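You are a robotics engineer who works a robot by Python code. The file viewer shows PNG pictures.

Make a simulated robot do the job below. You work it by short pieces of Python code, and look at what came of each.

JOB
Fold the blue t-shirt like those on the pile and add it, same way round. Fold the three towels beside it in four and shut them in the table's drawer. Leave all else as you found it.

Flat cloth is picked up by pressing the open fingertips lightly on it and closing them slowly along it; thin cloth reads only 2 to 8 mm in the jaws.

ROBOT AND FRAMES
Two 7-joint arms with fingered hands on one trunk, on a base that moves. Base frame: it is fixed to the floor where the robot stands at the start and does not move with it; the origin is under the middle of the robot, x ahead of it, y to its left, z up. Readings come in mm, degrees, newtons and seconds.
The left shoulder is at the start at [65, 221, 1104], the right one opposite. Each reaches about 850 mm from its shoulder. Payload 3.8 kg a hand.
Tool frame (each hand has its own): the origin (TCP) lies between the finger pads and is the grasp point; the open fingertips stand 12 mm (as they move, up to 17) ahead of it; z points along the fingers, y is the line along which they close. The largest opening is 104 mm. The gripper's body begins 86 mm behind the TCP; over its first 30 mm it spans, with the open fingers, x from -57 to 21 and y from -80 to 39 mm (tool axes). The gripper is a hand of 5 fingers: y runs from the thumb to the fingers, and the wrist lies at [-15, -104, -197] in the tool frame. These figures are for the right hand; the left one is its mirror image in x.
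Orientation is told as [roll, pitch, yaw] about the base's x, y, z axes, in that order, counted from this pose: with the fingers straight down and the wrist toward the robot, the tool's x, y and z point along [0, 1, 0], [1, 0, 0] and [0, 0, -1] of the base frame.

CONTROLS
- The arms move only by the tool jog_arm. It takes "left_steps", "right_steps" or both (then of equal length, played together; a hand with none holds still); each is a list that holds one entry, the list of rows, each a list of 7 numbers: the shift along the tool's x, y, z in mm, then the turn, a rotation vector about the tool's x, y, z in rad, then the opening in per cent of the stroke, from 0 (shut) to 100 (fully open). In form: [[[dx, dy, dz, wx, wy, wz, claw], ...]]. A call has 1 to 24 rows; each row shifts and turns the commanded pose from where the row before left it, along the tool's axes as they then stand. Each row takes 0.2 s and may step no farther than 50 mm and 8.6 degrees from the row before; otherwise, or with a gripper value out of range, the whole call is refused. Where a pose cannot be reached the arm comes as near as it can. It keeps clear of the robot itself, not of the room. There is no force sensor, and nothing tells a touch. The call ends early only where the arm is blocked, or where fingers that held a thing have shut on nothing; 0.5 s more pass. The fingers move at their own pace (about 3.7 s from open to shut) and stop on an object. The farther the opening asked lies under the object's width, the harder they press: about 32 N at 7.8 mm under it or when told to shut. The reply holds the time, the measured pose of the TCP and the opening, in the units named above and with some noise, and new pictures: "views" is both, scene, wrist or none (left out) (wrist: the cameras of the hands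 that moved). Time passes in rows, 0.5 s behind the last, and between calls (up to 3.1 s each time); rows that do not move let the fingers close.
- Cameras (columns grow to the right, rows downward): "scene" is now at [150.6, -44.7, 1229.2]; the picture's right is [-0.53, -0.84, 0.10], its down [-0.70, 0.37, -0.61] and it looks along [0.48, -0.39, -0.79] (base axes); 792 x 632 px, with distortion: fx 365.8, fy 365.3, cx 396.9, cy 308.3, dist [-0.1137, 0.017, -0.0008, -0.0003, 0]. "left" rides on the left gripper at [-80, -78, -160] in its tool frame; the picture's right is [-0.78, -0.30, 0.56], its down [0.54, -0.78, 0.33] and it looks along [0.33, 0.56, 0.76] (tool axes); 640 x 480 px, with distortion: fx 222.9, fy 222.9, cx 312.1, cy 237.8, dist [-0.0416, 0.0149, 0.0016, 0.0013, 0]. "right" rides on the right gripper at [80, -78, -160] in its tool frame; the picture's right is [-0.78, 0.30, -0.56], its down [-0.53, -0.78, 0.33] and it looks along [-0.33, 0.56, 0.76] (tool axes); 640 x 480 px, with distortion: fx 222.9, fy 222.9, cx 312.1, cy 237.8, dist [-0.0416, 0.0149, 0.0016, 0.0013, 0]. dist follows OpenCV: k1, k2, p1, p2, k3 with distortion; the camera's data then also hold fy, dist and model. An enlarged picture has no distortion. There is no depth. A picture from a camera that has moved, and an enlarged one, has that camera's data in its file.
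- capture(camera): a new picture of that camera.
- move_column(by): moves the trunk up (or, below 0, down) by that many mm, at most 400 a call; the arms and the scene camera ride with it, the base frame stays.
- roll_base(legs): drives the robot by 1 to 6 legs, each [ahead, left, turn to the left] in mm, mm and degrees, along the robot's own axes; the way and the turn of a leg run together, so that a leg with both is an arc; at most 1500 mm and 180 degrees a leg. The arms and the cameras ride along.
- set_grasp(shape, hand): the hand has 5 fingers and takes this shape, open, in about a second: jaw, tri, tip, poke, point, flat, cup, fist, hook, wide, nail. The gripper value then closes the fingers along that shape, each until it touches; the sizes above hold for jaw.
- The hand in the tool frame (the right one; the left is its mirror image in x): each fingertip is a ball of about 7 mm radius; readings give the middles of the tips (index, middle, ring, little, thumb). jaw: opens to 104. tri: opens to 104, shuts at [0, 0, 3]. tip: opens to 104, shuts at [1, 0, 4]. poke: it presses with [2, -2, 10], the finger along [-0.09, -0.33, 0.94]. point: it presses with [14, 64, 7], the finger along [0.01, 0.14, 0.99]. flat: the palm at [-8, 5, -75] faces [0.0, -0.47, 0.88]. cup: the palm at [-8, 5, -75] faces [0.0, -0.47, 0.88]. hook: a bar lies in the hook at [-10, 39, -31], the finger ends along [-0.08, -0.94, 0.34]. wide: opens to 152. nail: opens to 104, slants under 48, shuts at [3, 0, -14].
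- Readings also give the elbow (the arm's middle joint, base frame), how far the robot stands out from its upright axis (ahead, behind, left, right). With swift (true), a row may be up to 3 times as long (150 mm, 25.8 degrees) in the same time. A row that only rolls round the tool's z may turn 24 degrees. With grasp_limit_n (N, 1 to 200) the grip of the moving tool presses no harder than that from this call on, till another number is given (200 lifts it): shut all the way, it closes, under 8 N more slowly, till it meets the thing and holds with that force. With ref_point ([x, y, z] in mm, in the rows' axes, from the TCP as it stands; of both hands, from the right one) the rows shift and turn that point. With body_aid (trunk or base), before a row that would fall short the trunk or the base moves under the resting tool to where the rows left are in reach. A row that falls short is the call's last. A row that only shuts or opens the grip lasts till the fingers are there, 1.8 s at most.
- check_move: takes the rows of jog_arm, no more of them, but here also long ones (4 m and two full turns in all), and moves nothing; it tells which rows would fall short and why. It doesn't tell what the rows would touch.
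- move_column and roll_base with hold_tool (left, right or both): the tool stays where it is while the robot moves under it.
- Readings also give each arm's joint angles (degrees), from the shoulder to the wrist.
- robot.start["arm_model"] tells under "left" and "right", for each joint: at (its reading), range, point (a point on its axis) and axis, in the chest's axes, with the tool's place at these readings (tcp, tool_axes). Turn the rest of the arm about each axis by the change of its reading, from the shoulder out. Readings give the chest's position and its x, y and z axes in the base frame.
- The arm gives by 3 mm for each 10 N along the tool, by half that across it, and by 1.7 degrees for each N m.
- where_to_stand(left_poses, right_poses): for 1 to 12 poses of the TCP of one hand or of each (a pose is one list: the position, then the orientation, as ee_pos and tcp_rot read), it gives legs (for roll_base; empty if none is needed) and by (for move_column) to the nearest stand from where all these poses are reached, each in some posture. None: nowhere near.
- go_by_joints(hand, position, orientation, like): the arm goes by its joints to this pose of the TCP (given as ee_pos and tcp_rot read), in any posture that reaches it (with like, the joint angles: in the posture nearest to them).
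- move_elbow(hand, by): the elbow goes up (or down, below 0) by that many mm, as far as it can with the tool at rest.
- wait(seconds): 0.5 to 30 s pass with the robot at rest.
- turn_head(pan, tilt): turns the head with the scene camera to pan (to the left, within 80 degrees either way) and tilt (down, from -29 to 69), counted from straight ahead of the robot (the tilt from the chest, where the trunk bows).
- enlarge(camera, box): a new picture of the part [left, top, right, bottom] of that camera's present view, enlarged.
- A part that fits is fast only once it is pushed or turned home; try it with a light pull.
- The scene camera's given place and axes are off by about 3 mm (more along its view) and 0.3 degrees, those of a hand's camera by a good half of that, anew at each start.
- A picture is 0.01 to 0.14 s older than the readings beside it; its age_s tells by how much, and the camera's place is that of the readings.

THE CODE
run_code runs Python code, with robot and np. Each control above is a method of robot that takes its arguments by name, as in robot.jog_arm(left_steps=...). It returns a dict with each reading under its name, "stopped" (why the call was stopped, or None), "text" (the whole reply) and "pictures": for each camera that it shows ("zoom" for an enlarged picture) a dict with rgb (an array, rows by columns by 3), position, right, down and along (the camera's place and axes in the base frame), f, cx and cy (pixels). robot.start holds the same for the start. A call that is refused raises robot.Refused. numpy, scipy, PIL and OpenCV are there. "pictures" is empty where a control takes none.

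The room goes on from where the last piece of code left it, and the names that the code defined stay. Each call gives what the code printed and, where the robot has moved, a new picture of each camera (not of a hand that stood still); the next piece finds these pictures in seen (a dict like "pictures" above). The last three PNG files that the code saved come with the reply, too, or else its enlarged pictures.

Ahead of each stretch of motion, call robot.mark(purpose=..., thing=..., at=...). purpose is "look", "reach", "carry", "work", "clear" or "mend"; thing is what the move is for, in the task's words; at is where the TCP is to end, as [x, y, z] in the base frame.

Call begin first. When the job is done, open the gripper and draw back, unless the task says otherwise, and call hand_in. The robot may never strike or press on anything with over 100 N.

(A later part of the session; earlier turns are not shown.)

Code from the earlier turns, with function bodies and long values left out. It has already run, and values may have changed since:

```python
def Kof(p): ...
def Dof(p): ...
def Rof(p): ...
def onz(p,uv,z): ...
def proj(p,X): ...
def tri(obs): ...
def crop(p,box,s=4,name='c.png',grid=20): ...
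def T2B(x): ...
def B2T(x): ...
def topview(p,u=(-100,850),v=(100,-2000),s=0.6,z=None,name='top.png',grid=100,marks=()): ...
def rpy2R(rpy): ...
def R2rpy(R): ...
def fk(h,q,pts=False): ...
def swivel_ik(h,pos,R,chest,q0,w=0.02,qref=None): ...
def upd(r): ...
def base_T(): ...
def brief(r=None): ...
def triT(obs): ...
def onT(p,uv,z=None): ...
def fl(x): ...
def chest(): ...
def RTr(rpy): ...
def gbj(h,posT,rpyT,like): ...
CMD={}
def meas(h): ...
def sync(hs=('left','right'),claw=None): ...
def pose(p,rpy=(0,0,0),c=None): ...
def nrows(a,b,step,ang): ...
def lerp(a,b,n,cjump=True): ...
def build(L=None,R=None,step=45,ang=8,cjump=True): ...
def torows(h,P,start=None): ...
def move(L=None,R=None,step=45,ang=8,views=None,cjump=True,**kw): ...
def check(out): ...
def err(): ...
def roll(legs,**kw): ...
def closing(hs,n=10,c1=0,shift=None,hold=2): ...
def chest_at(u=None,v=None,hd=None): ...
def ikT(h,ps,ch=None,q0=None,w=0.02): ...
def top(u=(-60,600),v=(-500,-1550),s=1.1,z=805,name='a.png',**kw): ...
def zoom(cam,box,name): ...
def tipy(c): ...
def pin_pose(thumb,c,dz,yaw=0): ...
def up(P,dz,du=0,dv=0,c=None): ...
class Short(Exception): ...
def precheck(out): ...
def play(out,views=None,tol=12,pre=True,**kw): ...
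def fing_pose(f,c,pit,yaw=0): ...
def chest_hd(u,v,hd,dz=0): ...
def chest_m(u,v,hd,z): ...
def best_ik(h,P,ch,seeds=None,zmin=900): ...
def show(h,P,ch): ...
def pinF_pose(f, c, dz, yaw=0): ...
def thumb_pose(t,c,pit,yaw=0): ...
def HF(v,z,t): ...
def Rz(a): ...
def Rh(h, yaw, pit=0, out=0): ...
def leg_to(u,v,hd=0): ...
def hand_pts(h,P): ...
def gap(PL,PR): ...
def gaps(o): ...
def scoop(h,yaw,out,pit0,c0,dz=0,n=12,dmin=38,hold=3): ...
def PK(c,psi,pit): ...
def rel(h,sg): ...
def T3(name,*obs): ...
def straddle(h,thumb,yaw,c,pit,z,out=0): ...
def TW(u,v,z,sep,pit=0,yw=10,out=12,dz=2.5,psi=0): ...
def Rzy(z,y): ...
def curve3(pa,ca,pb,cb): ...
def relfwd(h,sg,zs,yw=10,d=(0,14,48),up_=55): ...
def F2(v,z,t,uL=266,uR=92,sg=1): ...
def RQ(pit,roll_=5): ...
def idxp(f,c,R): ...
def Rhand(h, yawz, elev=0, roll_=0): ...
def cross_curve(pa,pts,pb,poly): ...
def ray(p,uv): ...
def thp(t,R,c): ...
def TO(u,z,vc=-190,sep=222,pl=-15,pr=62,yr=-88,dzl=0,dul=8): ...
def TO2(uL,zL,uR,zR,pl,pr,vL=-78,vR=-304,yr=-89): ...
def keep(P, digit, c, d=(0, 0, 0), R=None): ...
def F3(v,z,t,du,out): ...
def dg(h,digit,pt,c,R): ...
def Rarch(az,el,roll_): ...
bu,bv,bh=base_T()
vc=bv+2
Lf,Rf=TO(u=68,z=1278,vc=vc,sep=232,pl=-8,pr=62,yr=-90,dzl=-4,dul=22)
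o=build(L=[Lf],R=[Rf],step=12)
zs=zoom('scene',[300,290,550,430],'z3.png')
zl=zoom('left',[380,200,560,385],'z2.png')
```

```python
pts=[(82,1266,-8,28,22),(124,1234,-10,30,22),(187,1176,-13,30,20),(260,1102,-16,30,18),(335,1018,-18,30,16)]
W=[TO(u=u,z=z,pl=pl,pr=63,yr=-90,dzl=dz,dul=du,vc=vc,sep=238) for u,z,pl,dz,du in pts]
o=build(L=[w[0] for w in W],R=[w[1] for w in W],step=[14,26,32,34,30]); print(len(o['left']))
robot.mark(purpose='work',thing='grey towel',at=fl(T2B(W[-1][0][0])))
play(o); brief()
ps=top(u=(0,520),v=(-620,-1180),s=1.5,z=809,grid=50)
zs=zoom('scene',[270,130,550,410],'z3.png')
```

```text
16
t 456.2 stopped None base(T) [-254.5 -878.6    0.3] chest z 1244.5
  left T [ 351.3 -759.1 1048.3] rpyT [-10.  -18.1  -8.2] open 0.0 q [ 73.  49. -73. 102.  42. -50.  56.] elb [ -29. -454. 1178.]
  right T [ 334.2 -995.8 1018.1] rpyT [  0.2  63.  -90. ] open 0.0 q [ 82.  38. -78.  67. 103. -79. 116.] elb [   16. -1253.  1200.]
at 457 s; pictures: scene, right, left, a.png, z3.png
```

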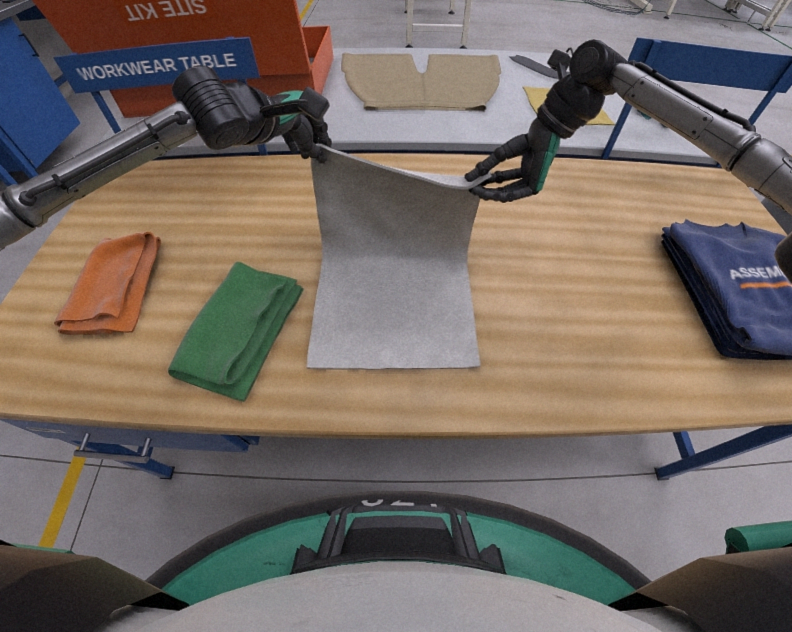

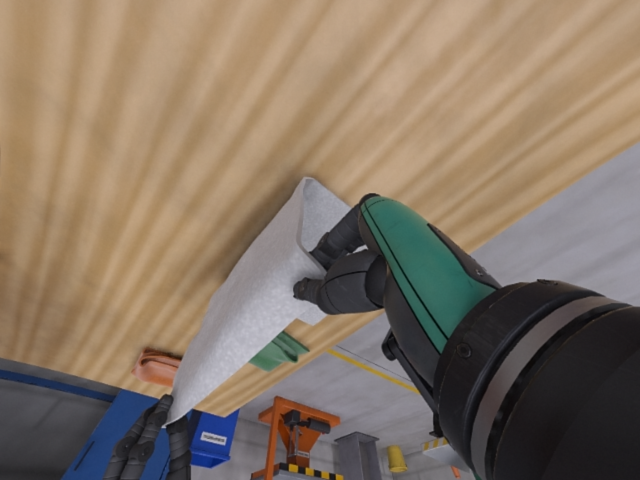

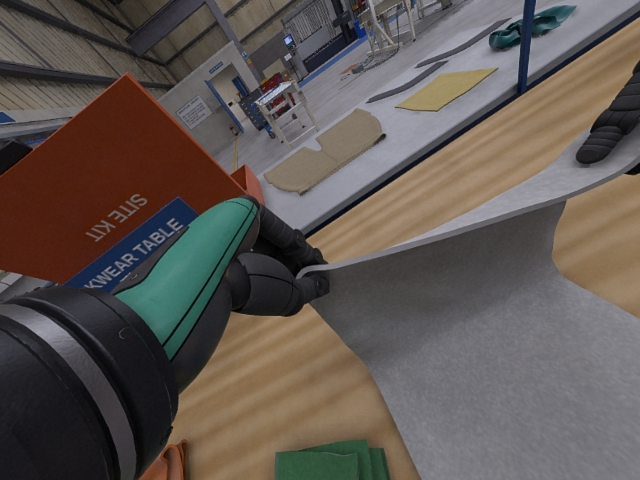

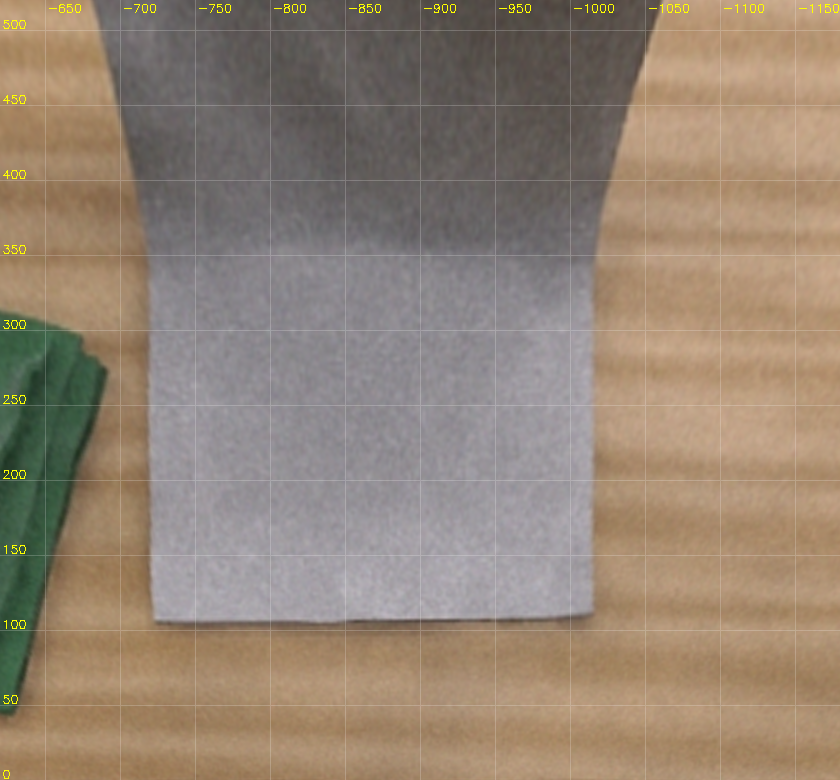

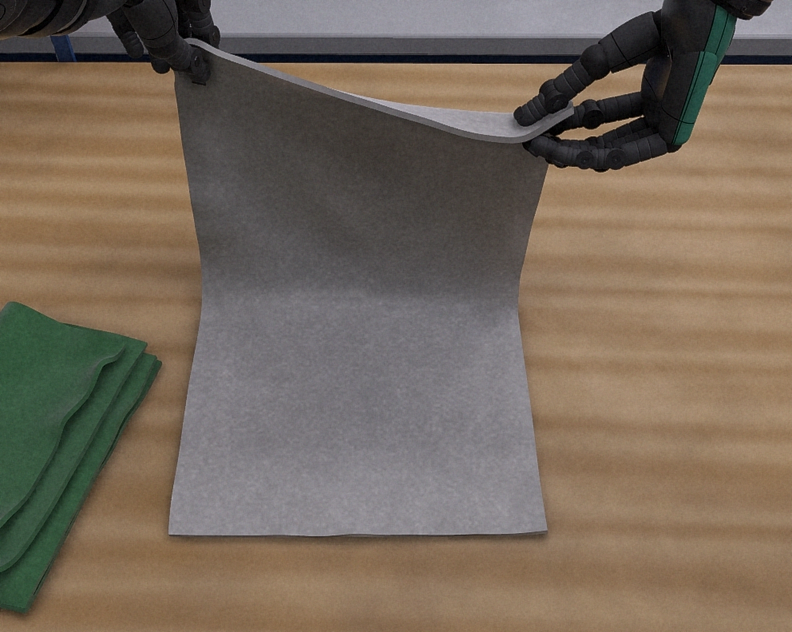

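```python
W=[TO2(294,1010,286,990,-24,62,-752,-991,-90),TO2(228,942,226,936,-32,60,-745,-985,-90),TO2(172,882,176,882,-40,58,-741,-981,-90),TO2(134,841,143,847,-44,56,-739,-979,-90)]
o=build(L=[w[0] for w in W],R=[w[1] for w in W],step=[30,32,28,18]); print(len(o['left']))
robot.mark(purpose='work',thing='grey towel',at=fl(T2B(W[-1][0][0])))
play(o); brief()
ps=top(u=(0,450),v=(-620,-1120),s=1.7,z=814,grid=50)
zr=zoom('right',[0,20,340,440],'z1.png')
zl=zoom('left',[280,100,620,370],'z2.png')
```

```text
13
t 460.3 stopped None base(T) [-254.5 -878.6    0.3] chest z 1244.6
  left T [ 134.7 -740.6  840.7] rpyT [-10.4 -44.2  -7.5] open 0.0 q [ 16.  61. -75. 117. -73. -52. 127.] elb [-189. -415. 1082.]
  right T [ 142.6 -979.   846.9] rpyT [ -0.1  56.1 -90.2] open 0.0 q [ 66.  57. -92. 109.  80. -56. 141.] elb [  -65. -1326.  1158.]
at 460 s; pictures: scene, right, left, a.png, z1.png, z2.png
```

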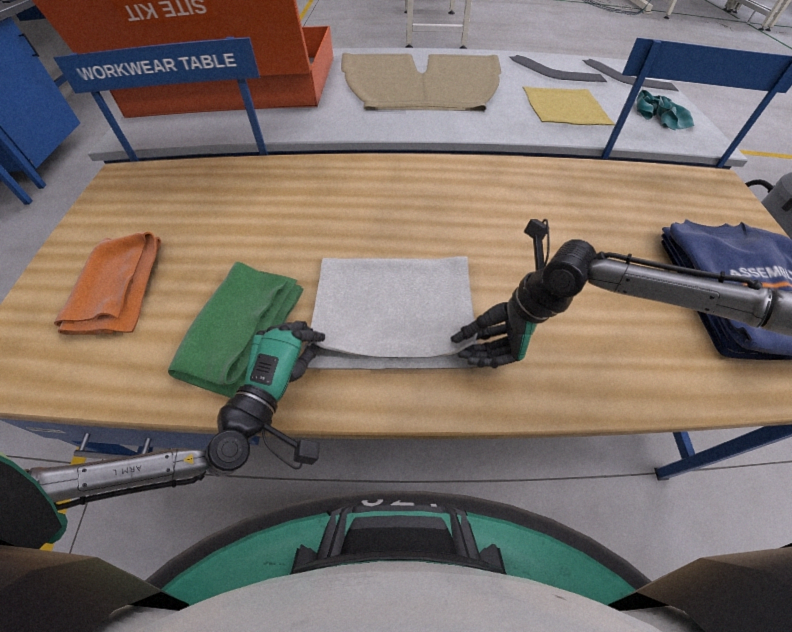

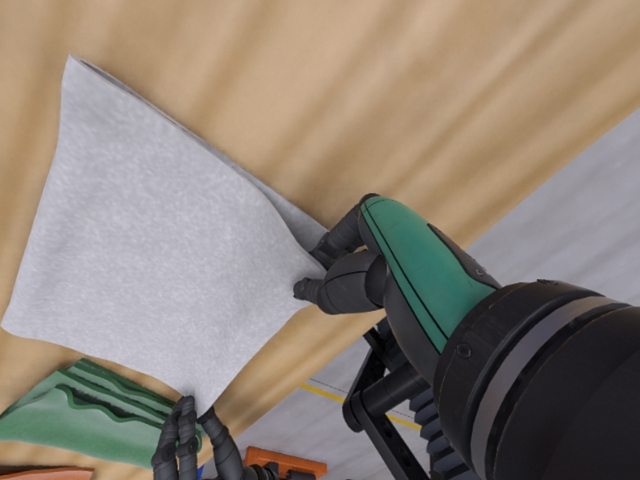

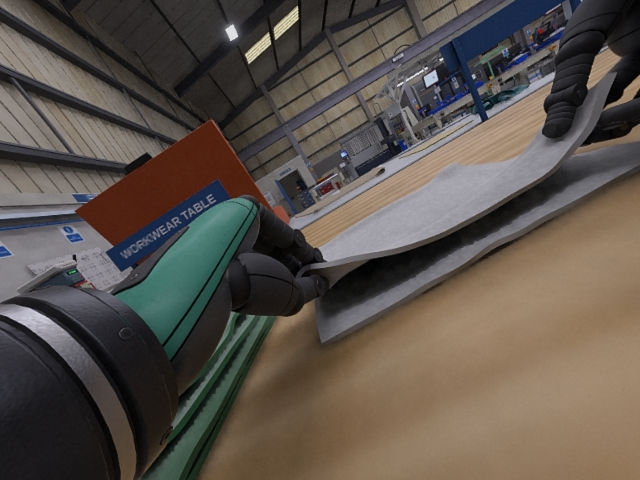

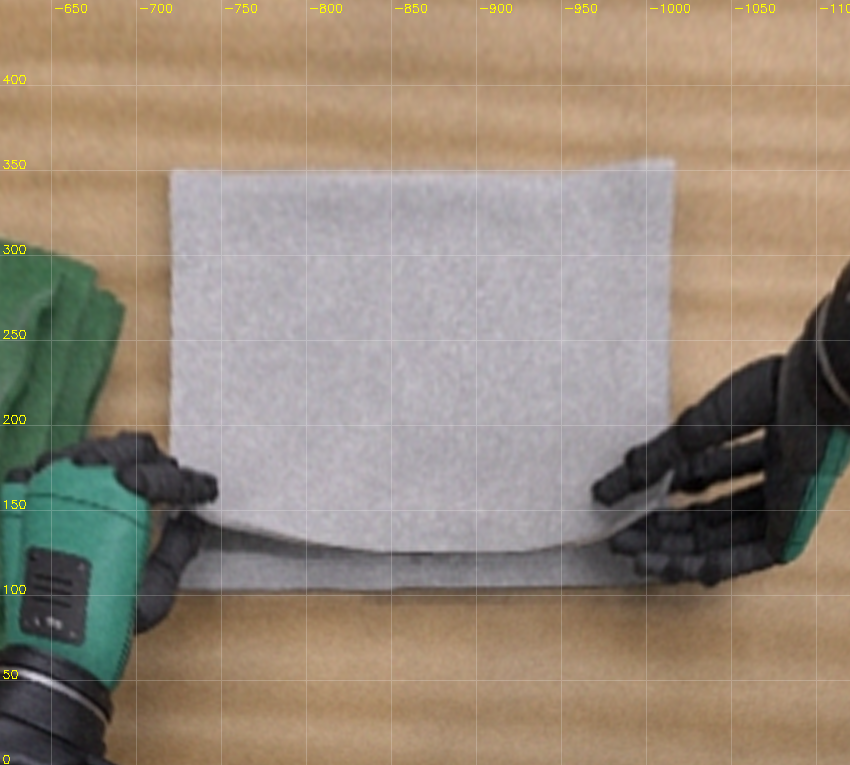

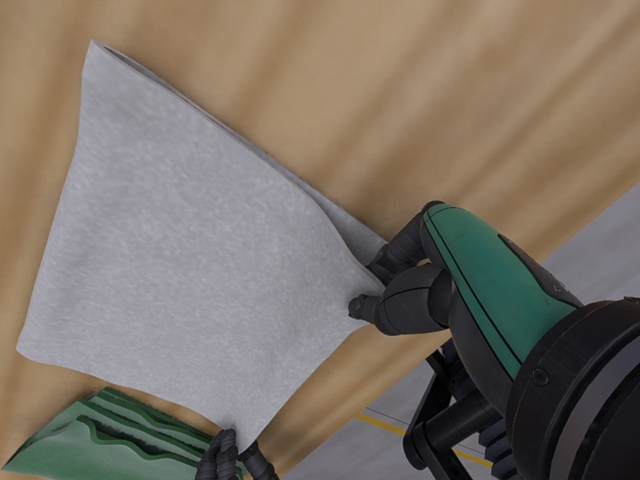

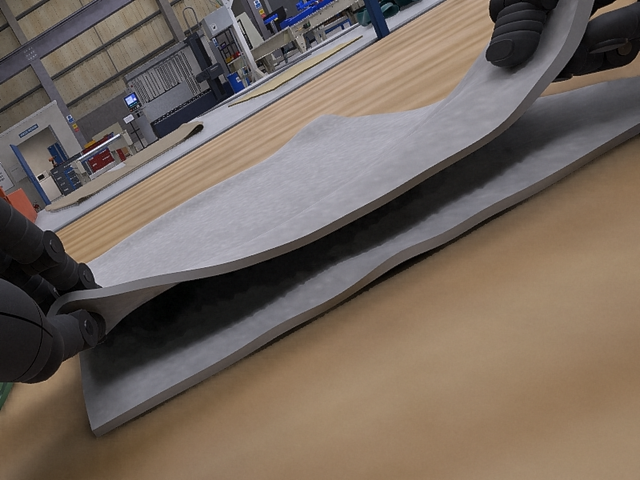

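```python
PL,PR=CMD['left'],CMD['right']
L=[keep(PL,-1,12,(-4,0,-2)),keep(PL,-1,28,(-12,0,-3)),keep(PL,-1,30,(-48,0,-2)),pose([110,-728,915],Rh('left',-22,-32,6),42)]
R=[keep(PR,1,12,(-3,-1,-3)),keep(PR,1,28,(-5,-8,-4)),keep(PR,1,30,(-16,-60,-3)),pose([120,-1050,920],Rh('right',-65,38),42)]
robot.mark(purpose='clear',thing='grey towel',at=fl(T2B(L[-1][0])))
o=build(L=L,R=R,step=[4,6,14,26],ang=8,cjump=False); print(len(o['left']))
play(o); brief()
ps=top(u=(0,450),v=(-620,-1120),s=1.7,z=815,grid=50)
zs=zoom('scene',[290,235,510,395],'z3.png')
```

```text
12
t 463.4 stopped None base(T) [-254.5 -878.6    0.3] chest z 1244.2
  left T [ 110.7 -729.6  915.5] rpyT [ -5.8 -32.  -22. ] open 42.5 q [ 25.  81. -72. 137. -44. -35. 108.] elb [-198. -372. 1179.]
  right T [  118.6 -1050.2   919.9] rpyT [  0.1  38.3 -64.9] open 43.5 q [ 78.  64. -92. 119.  78. -80. 122.] elb [  -79. -1347.  1202.]
at 463 s; pictures: scene, right, left, a.png, z3.png
```

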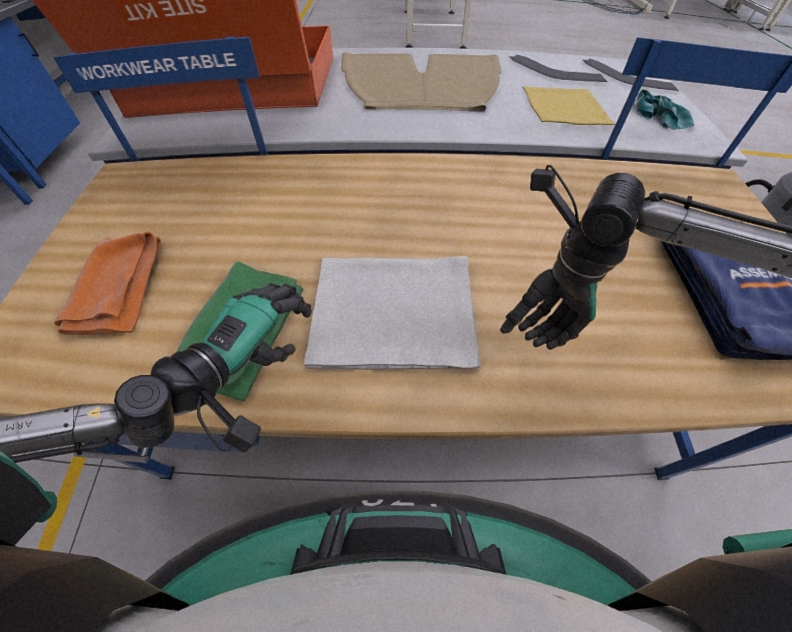

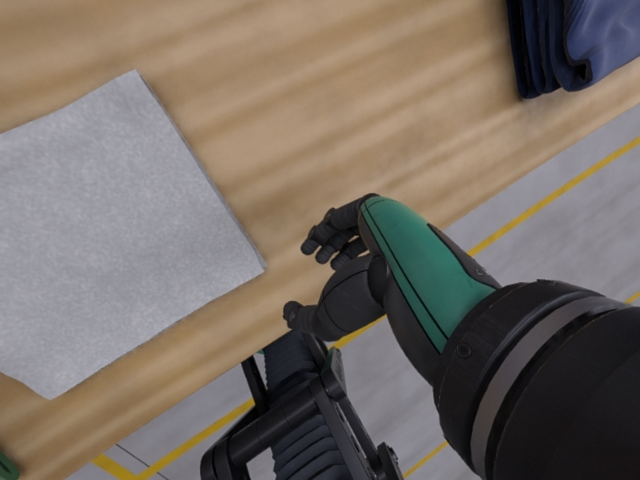

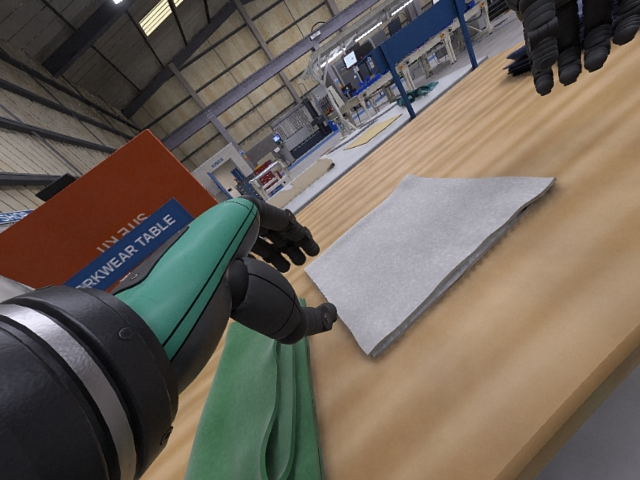

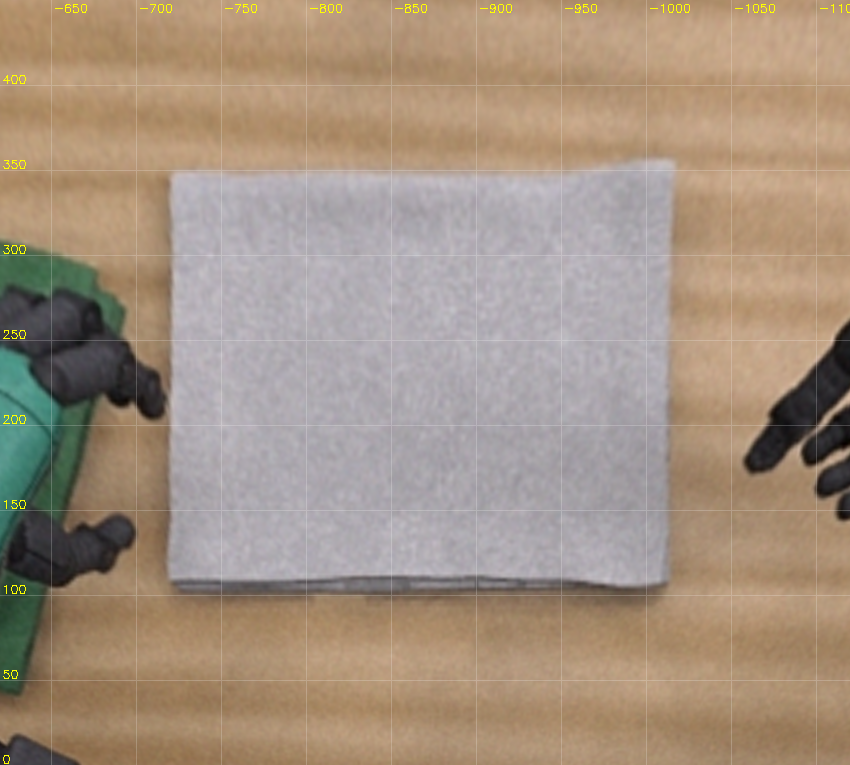

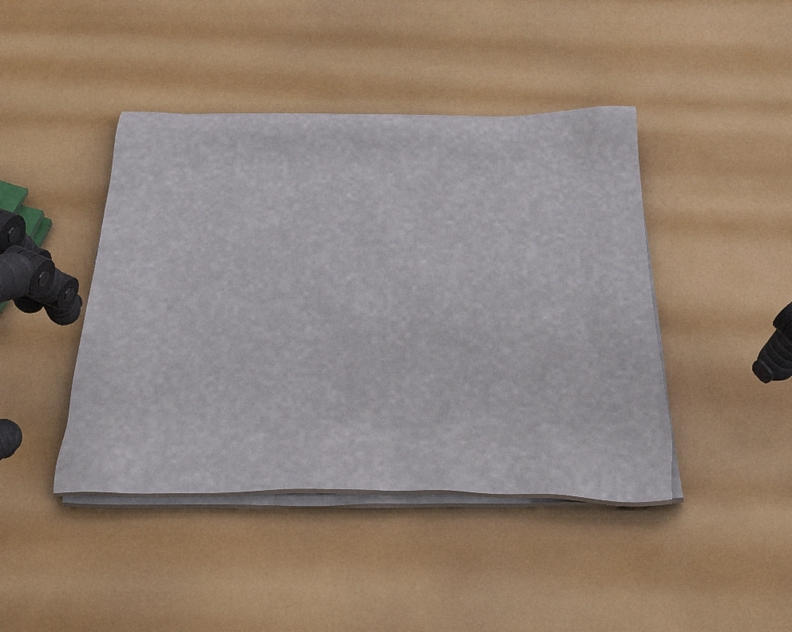

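```python
gL=pose([305,-742,814.5],Rh('left',-90,-8.5),50); gR=pose([141,-741,820],Rh('right',90,8),50)
def F3(v,z,t,du,out,tR=None,yR=90): return pose([305+du,v,z-2.5],Rh('left',-90,t,out),0),pose([141+du,v,z+2.5],Rh('right',yR,-(t if tR is None else tR)),0)
e=F3(-984,843,42,2,-15,52,100)
for zc in (1243,1120):
    c=chest_m(bu,bv,0.3,zc); print(zc)
    for h,P in (('left',gL),('left',e[0]),('right',gR),('right',e[1])): show(h,P,c)
```

```text
1243
   left [ 305. -742.  814.] [  0.  -8. -90.] margin 36 q [ 59.  22. -59.  38. 105. -71. -93.] elb [   9. -571. 1095.]
   left [ 307. -984.  840.] [ 15.  42. -90.] margin -123 q [ 72. -23. -90.  23.  62. -66. -49.] elb [  10. -797. 1149.]
   right [ 141. -741.  820.] [ 0.  8. 90.] margin 31 q [ 58.   8. -82.  77.  68. -58. -25.] elb [   15. -1111.  1077.]
   right [ 143. -984.  846.] [ -0. -52. 100.] margin 35 q [ 42.  42. -70.  62. -22.  80.  59.] elb [  -70. -1272.  1064.]
1120
   left [ 305. -742.  814.] [  0.  -8. -90.] margin 41 q [ 66.  40. -56.  74. 104. -74. -69.] elb [  14. -489.  992.]
   left [ 307. -984.  840.] [ 15.  42. -90.] margin 5 q [ 94. -18. -91.  40.  73. -83. -40.] elb [  73. -774. 1081.]
   right [ 141. -741.  820.] [ 0.  8. 90.] margin 37 q [ 81.  14. -84.  97.  76. -65.  -9.] elb [   84. -1138.  1020.]
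   right [ 143. -984.  846.] [ -0. -52. 100.] margin 47 q [ 51.  62. -67.  96. -17.  68.  71.] elb [  -76. -1344.   999.]
at 463 s; pictures: none, as the robot has not moved
```

```python
c=chest_m(bu,bv,0.3,1120); show('left',F3(-982,843,36,2,-18)[0],c)
robot.mark(purpose='reach',thing='grey towel',at=fl(T2B(gL[0])))
hL=up(gL,168,du=-4); hR=up(gR,168)
mL=pose([235,-725,965],Rh('left',-58,-18),50); mR=pose([125,-925,975],Rh('right',10,20),50)
o=build(L=[mL,hL],R=[mR,hR],step=36,ang=8.4); print(len(o['left']),gaps(o))
r=play(o); err()
r=upd(robot.move_column(by=-124)); sync(); print(r['stopped']); brief()
```

```text
left [ 307. -982.  840.] [ 18.  36. -90.] margin 14 q [ 94.  -9. -91.  55.  73. -78. -36.] elb [  88. -731. 1082.]
20 [268, 255, 235, 212, 193, 179, 169, 160, 145, 136, 132, 120, 102, 87, 74, 66, 62, 63, 61, 51]
  left meas-cmd [ 0.7 -1.6  0.2] deg [ 0.  -0.3  0.3] open 51.7 tips [[-5.7, 33.5, 4.3], [10.6, 33.4, 3.6], [28.1, 32.7, 0.5], [42.9, 35.1, -12.5], [-0.3, -35.2, 3.3]]
  right meas-cmd [-0.1  0.1  0.4] deg [ 0.   0.2 -0.1] open 50.7 tips [[6.0, 32.9, 4.2], [-11.2, 32.4, 3.9], [-27.3, 32.6, 0.3], [-43.3, 34.7, -12.3], [-0.5, -34.5, 2.6]]
None
t 470.3 stopped None base(T) [-254.5 -878.6    0.3] chest z 1117.6
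  left T [ 301.5 -743.   861.3] rpyT [  0.4  -8.4 -90. ] open 51.7 q [ 64.  37. -43.  79.  97. -82. -63.] elb [  13. -496.  980.]
  right T [ 140.4 -741.1  865.8] rpyT [-0.1  7.7 89.8] open 50.7 q [ 72.  10. -68.  99.  69. -80. -10.] elb [   70. -1121.   981.]
at 470 s; pictures: scene, right, left
```

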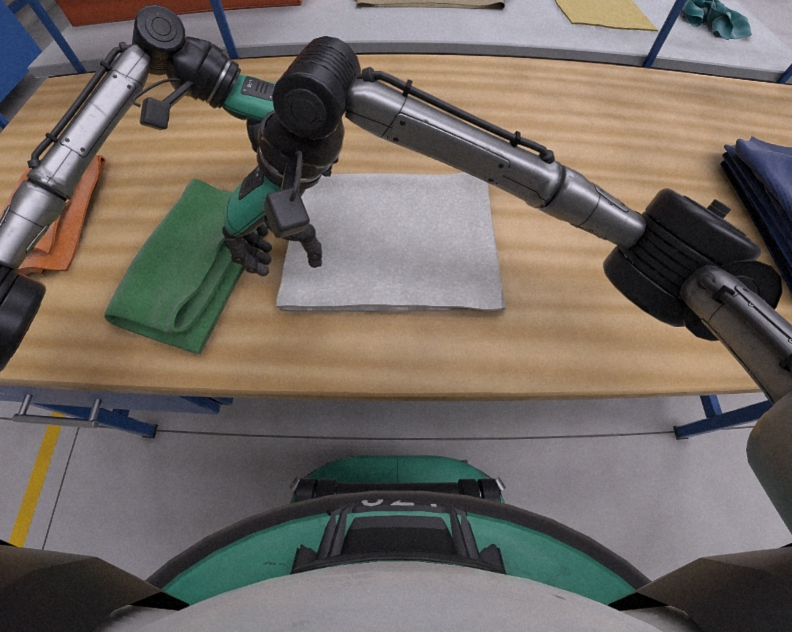

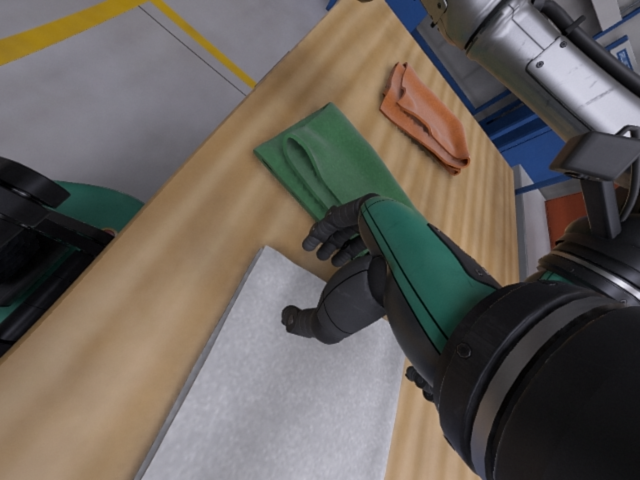

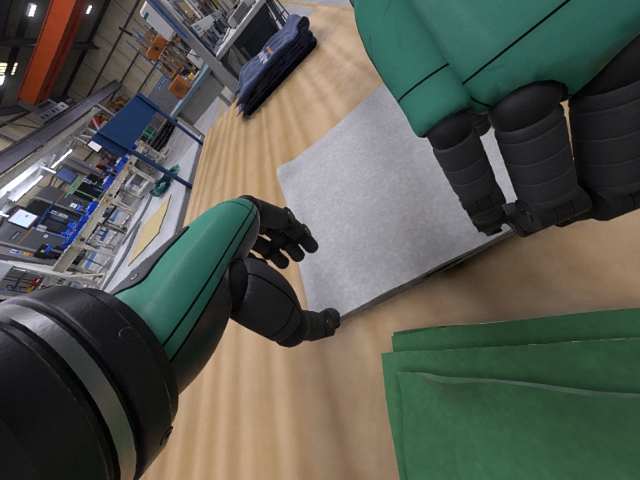

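```python
S=dict(seen)
print([onT(S['left'],uv,z).round() for uv,z in (((342,321),806),((380,302),806),((342,316),816),((440,265),816))],[onT(S['right'],uv,816).round() for uv in ((265,245),(295,264),(322,279))])
r=move(L=[up(gL,14),gL],R=[up(gR,14),gR],step=[18,6]); err()
zl=zoom('left',[260,200,420,360],'z2.png'); zr=zoom('right',[220,190,380,350],'z1.png')
```

```text
[array([ 316., -723.,  806.]), array([ 273., -723.,  806.]), array([ 310., -723.,  816.]), array([ 212., -723.,  816.])] [array([ 104., -717.,  816.]), array([ 143., -717.,  816.]), array([ 181., -716.,  816.])]
  left meas-cmd [-0.1 -0.2  2.8] deg [0.2 0.3 0.2] open 52.0 tips [[-5.7, 33.5, 4.3], [10.6, 33.4, 3.6], [28.1, 32.7, 0.5], [42.9, 35.1, -12.5], [-0.3, -35.2, 3.3]]
  right meas-cmd [-0.6  0.4  1.1] deg [ 0.   0.1 -0. ] open 50.7 tips [[6.0, 32.9, 4.2], [-11.2, 32.4, 3.9], [-27.3, 32.6, 0.3], [-43.3, 34.7, -12.3], [-0.5, -34.5, 2.6]]
at 472 s; pictures: scene, right, left, z2.png, z1.png
```

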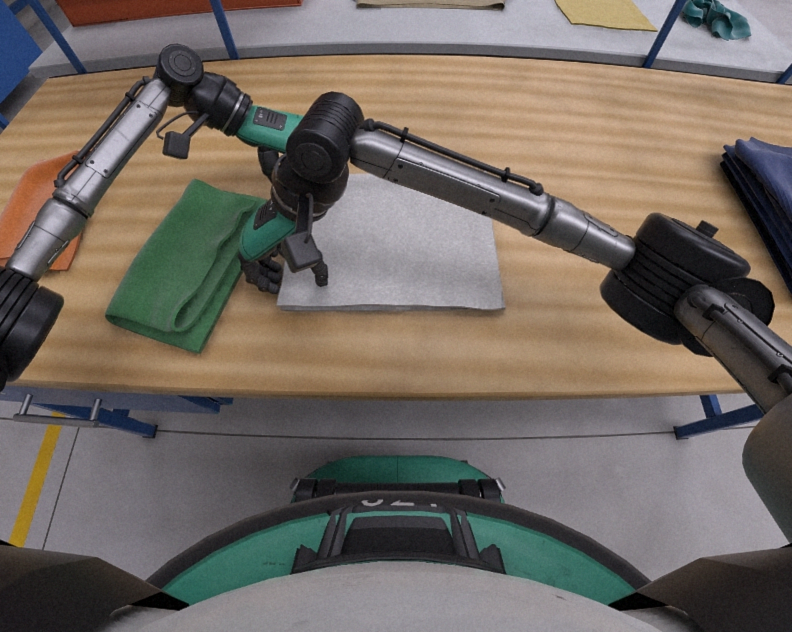

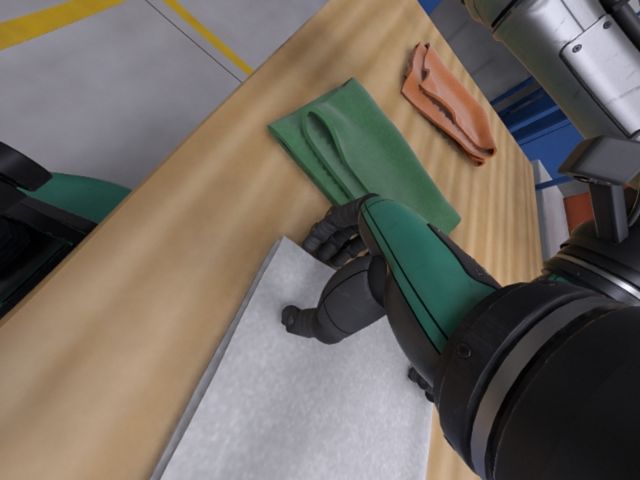

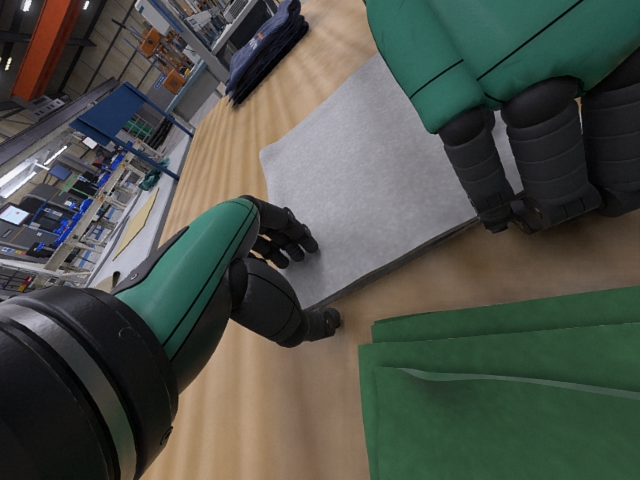

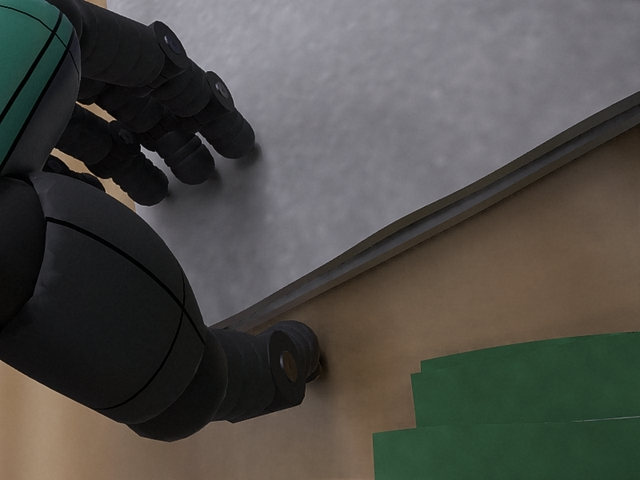

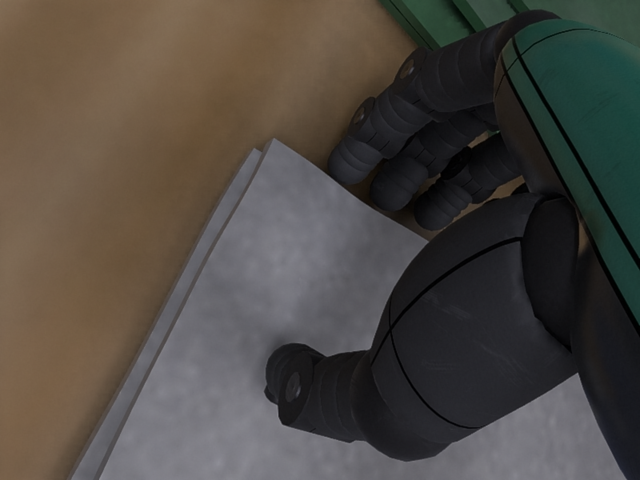

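```python
W=[F3(-765,841,-3,0,0),F3(-796,880,4,0,-4),F3(-850,899,12,0,-9),F3(-905,889,20,1,-13,22),F3(-950,866,28,1,-16,34,94),F3(-978,845,36,2,-18,50,100)]
oc=closing(('left','right'),n=10,hold=3,shift={'left':[0,-18,0.5],'right':[0,-18,-0.5]})
sv=dict(CMD); CMD['left']=oc['left'][-1]; CMD['right']=oc['right'][-1]
oa=build(L=[w[0] for w in W],R=[w[1] for w in W],step=[10,16,18,20,17,12]); CMD.update(sv)
allo={h:oc[h]+oa[h] for h in oc}; ok,t=precheck(allo); print(t[:200]); print(gaps(oa))
if ok:
    robot.mark(purpose='work',thing='grey towel',at=fl(T2B(W[2][0][0])))
    play(oc,grasp_limit_n=15); err()
    move(L=[w[0] for w in W[:3]],R=[w[1] for w in W[:3]],step=[10,16,18]); err()
    zl=zoom('left',[270,130,560,350],'z2.png'); zr=zoom('right',[220,200,400,360],'z1.png'); zs=zoom('scene',[310,150,520,330],'z3.png')
```

```text
every row is in reach
left fingertips at the last pose, as now bent (base frame): [[471.0, -1085.0, 817.0], [485.0, -1094.0, 821.0], [496.0, -1105.0, 828.0], [502.0, -1119.0, 840.0], [497.0, -1039.0, 
[53, 53, 53, 51, 49, 47, 45, 43, 40, 38, 36, 35, 33, 32, 33, 33, 33, 35, 35, 34]
  left meas-cmd [-0.7  0.1  0.9] deg [-0.3  0.4  0. ] open 13.9 tips [[-5.1, 13.5, 3.4], [11.7, 12.6, 3.1], [27.6, 10.0, 1.7], [43.5, 11.6, -12.0], [-1.7, -8.0, 1.5]]
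  right meas-cmd [-0.1  0.  -0.1] deg [-0.2  0.   0. ] open 9.9 tips [[6.2, 11.9, 4.1], [-11.2, 12.9, 3.9], [-27.0, 8.0, 1.2], [-43.1, 9.5, -11.7], [1.9, -3.5, 0.3]]
  left meas-cmd [-0.2 -1.  -2. ] deg [ 0.1 -0.  -0. ] open 9.9 tips [[-6.9, 11.0, 3.7], [10.7, 9.9, 3.2], [26.8, 6.6, 1.1], [43.4, 8.4, -12.4], [-1.9, -9.9, 1.9]]
  right meas-cmd [ 0.5 -0.7 -0.6] deg [-0.5 -0.   0.1] open 7.5 tips [[5.1, 13.3, 4.1], [-12.5, 12.2, 3.8], [-26.0, 6.0, 1.5], [-41.6, 7.7, -12.1], [2.1, -2.7, 0.6]]
at 478 s; pictures: scene, right, left, z2.png, z1.png, z3.png
```

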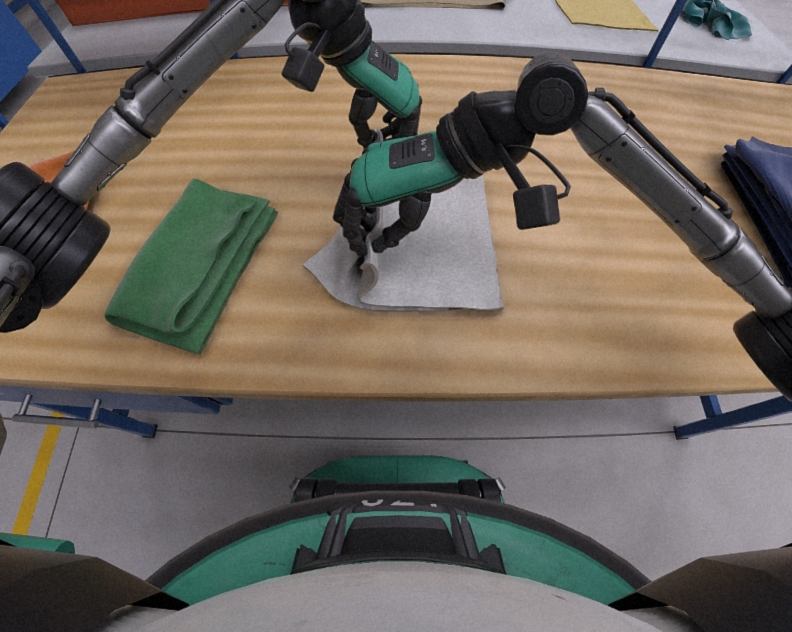

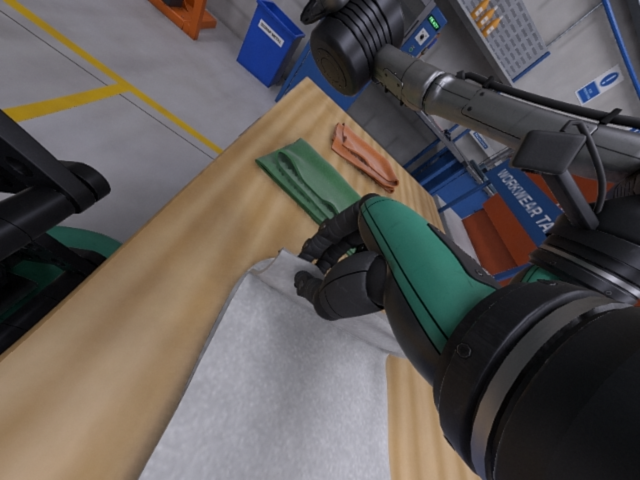

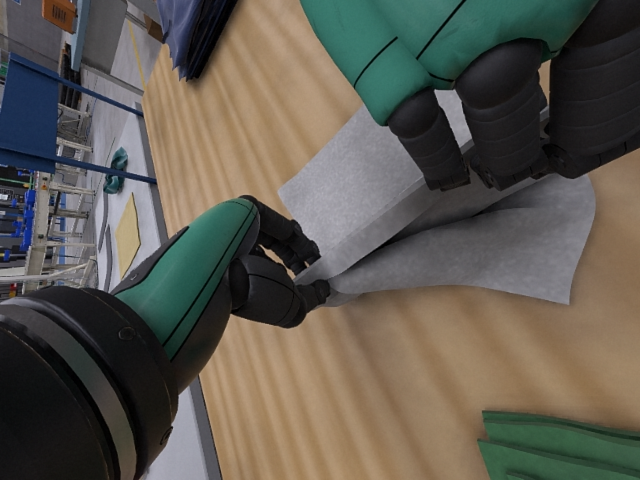

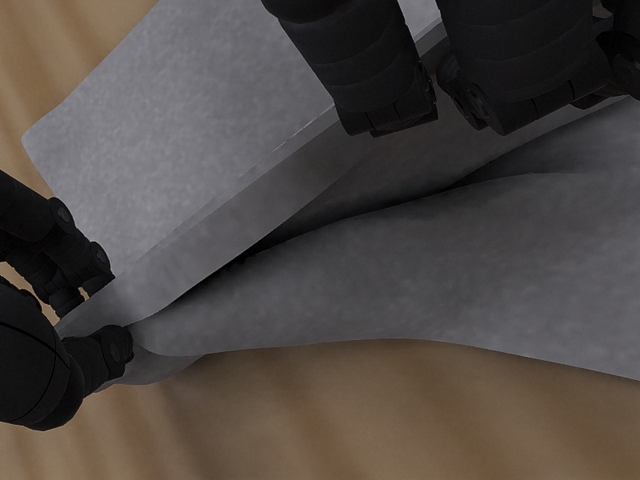

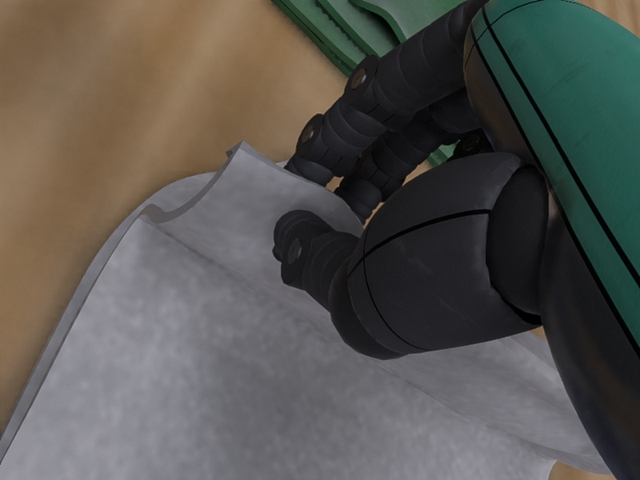

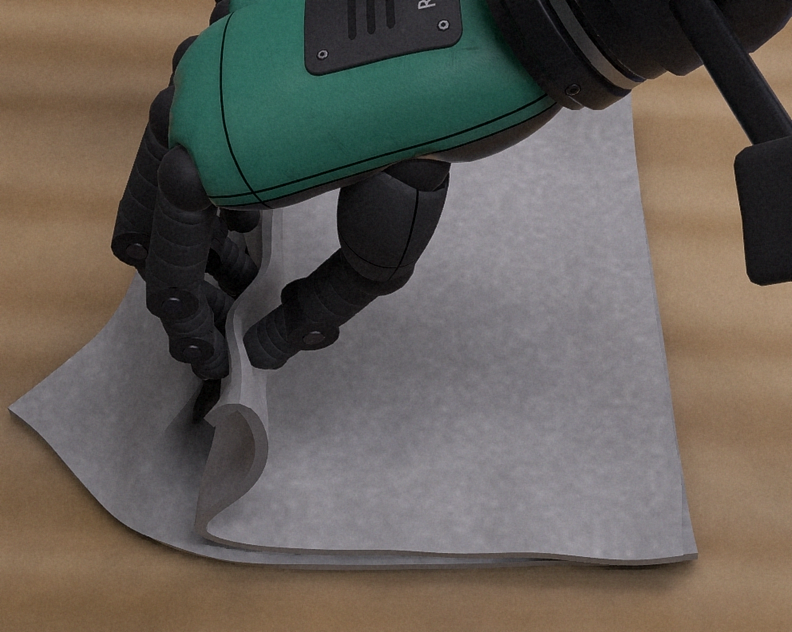

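```python
W2=[F3(-905,889,20,1,-13,22),F3(-948,866,28,1,-16,34,94),F3(-972,845,34,2,-18,50,100)]
robot.mark(purpose='work',thing='grey towel',at=fl(T2B(W2[-1][0][0])))
move(L=[w[0] for w in W2],R=[w[1] for w in W2],step=[20,17,12]); err()
zl=zoom('left',[270,100,640,400],'z2.png'); zr=zoom('right',[180,160,400,380],'z1.png'); zs=zoom('scene',[320,150,540,330],'z3.png')
```

```text
left meas-cmd [-0.5 -0.8 -1.8] deg [-0.1  0.  -0.1] open 9.5 tips [[-6.9, 11.0, 3.7], [11.9, 9.8, 3.5], [26.8, 6.6, 1.1], [42.6, 8.1, -12.7], [-1.9, -9.9, 1.9]]
  right meas-cmd [ 0.8 -0.3  0.5] deg [-0.   0.1 -0.1] open 8.2 tips [[5.9, 13.7, 4.0], [-10.5, 11.5, 3.9], [-26.0, 6.0, 1.5], [-41.6, 7.7, -12.1], [2.3, -2.0, -0.2]]
at 480 s; pictures: scene, right, left, z2.png, z1.png, z3.png
```

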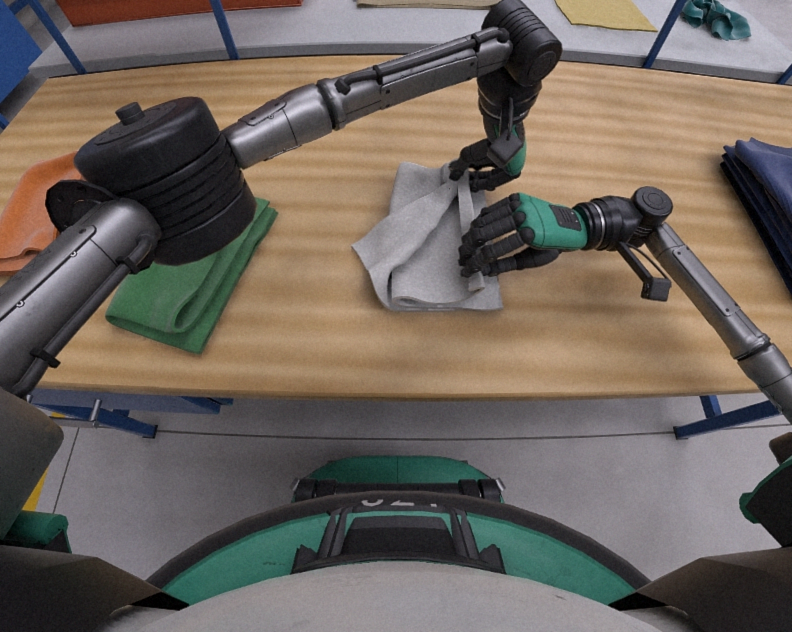

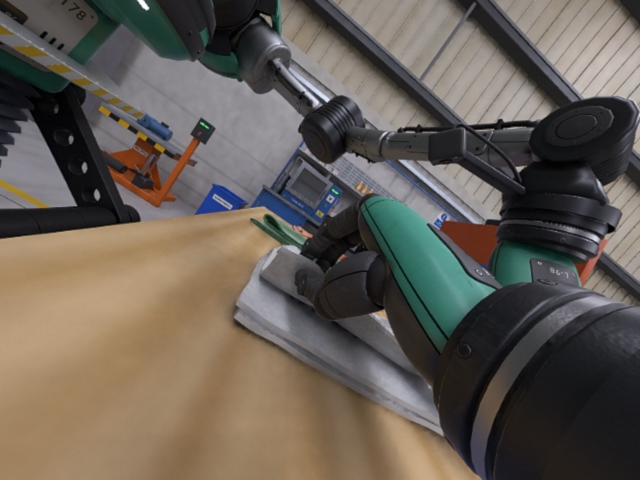

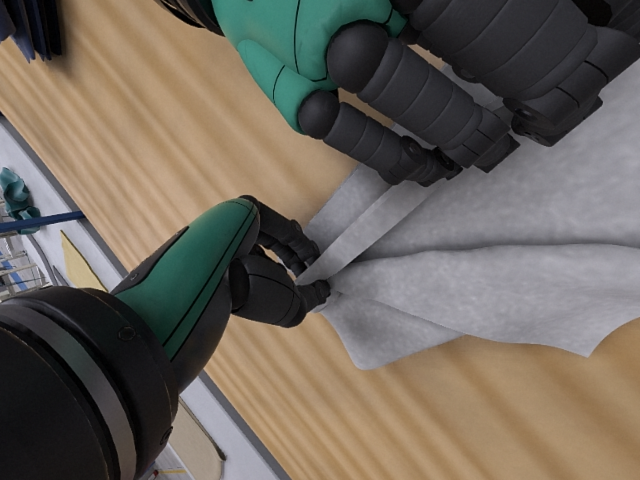

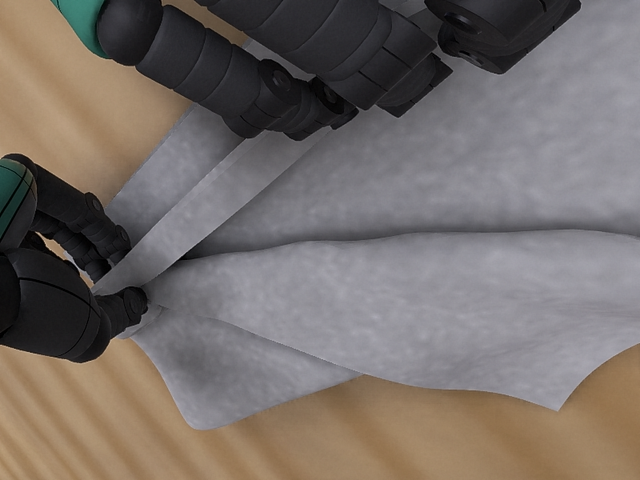

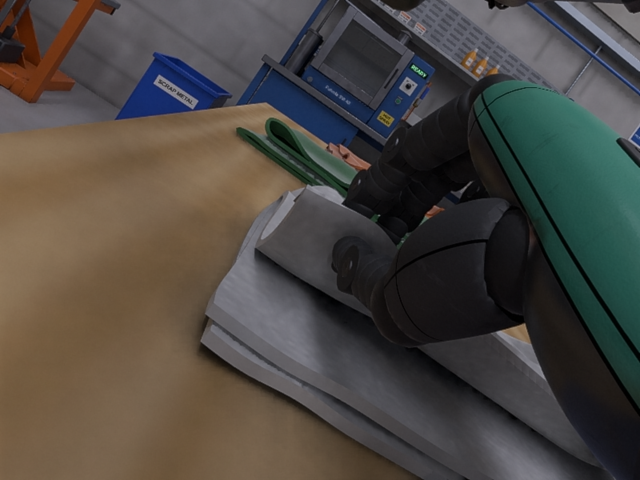

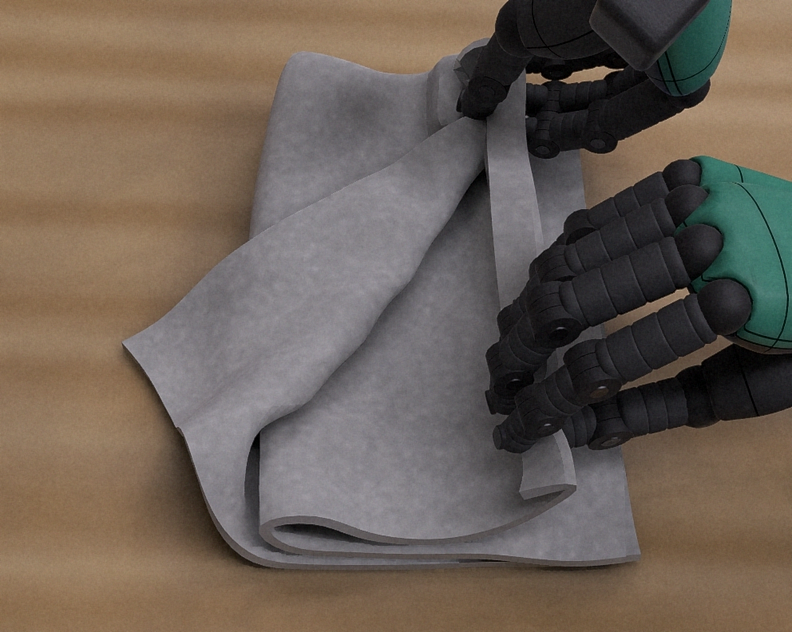

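```python
K=T3('K',(zs,(123,344)),(zl,(559,409)))
print('left edge'); curve3(zs,[(165,313),(215,268),(260,235),(330,195),(400,160)],zl,[(559,409),(500,392),(430,388),(360,375),(290,352),(220,322),(160,302)])
print('near edge'); curve3(zs,[(145,372),(165,402),(182,430)],zl,[(559,409),(575,385),(605,360),(639,343)])
PR=CMD['right']; print((PR[0]+PR[1]@[0,10,4]).round())
R=[dg('right',1,[139,-967,851],22,Rh('right',97,-18)),dg('right',1,[131,-982,847],32,Rh('right',94,-2)),dg('right',1,[124,-1030,843],32,Rh('right',92,4)),dg('right',1,[105,-1010,915],45,Rh('right',85,4))]
o=build(R=R,step=[5,8,13,24],ang=7,cjump=False); print(len(o['right']),gaps(o))
robot.mark(purpose='clear',thing='grey towel',at=fl(T2B(R[-1][0])))
play(o); err()
zl=zoom('left',[270,100,640,400],'z2.png'); zs=zoom('scene',[320,150,540,330],'z3.png')
```

```text
K [ 207.5 -811.   805.6] [2.6 2.6]
left edge
(165, 313) [435.7 388.3] [ 241.7 -823.8  786.8] [0. 0.]
(215, 268) [271.1 343.9] [ 349.1 -838.5  691.6] [0. 0.]
(260, 235) [290.3 352.1] [ 297.7 -865.7  773.6] [1.2 1.2]
(330, 195) [290.3 352.1] [ 266.1 -896.4  832.9] [1.4 1.4]
(400, 160) [290.3 352.1] [ 241.1 -920.6  878.4] [0.7 0.7]
near edge
(145, 372) [572.3 389. ] [ 197.  -819.2  804.1] [0. 0.]
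(165, 402) [608.  358.5] [ 181.  -828.4  805.6] [0. 0.]
(182, 430) [639. 343.] [ 169.4 -834.2  806.5] [2.7 2.7]
[ 141. -963.  853.]
16 [32, 27, 18, 9, 1, -2, -4, -6, 2, 10, 18, 27, 21, 19, 14, 10]
  left meas-cmd [-0.1 -0.1 -1.6] deg [-0.2 -0.1 -0.1] open 9.5 tips [[-6.9, 11.0, 3.7], [11.9, 9.8, 3.5], [26.8, 6.6, 1.1], [42.6, 8.1, -12.7], [-1.9, -9.9, 1.9]]
  right meas-cmd [ 0.6 -0.9  0.1] deg [-0.2 -0.1  0. ] open 44.5 tips [[6.3, 31.6, 5.1], [-11.3, 30.1, 4.6], [-27.6, 31.1, -0.2], [-43.4, 32.1, -12.0], [0.1, -30.5, 3.6]]
at 484 s; pictures: scene, right, z2.png, z3.png
```

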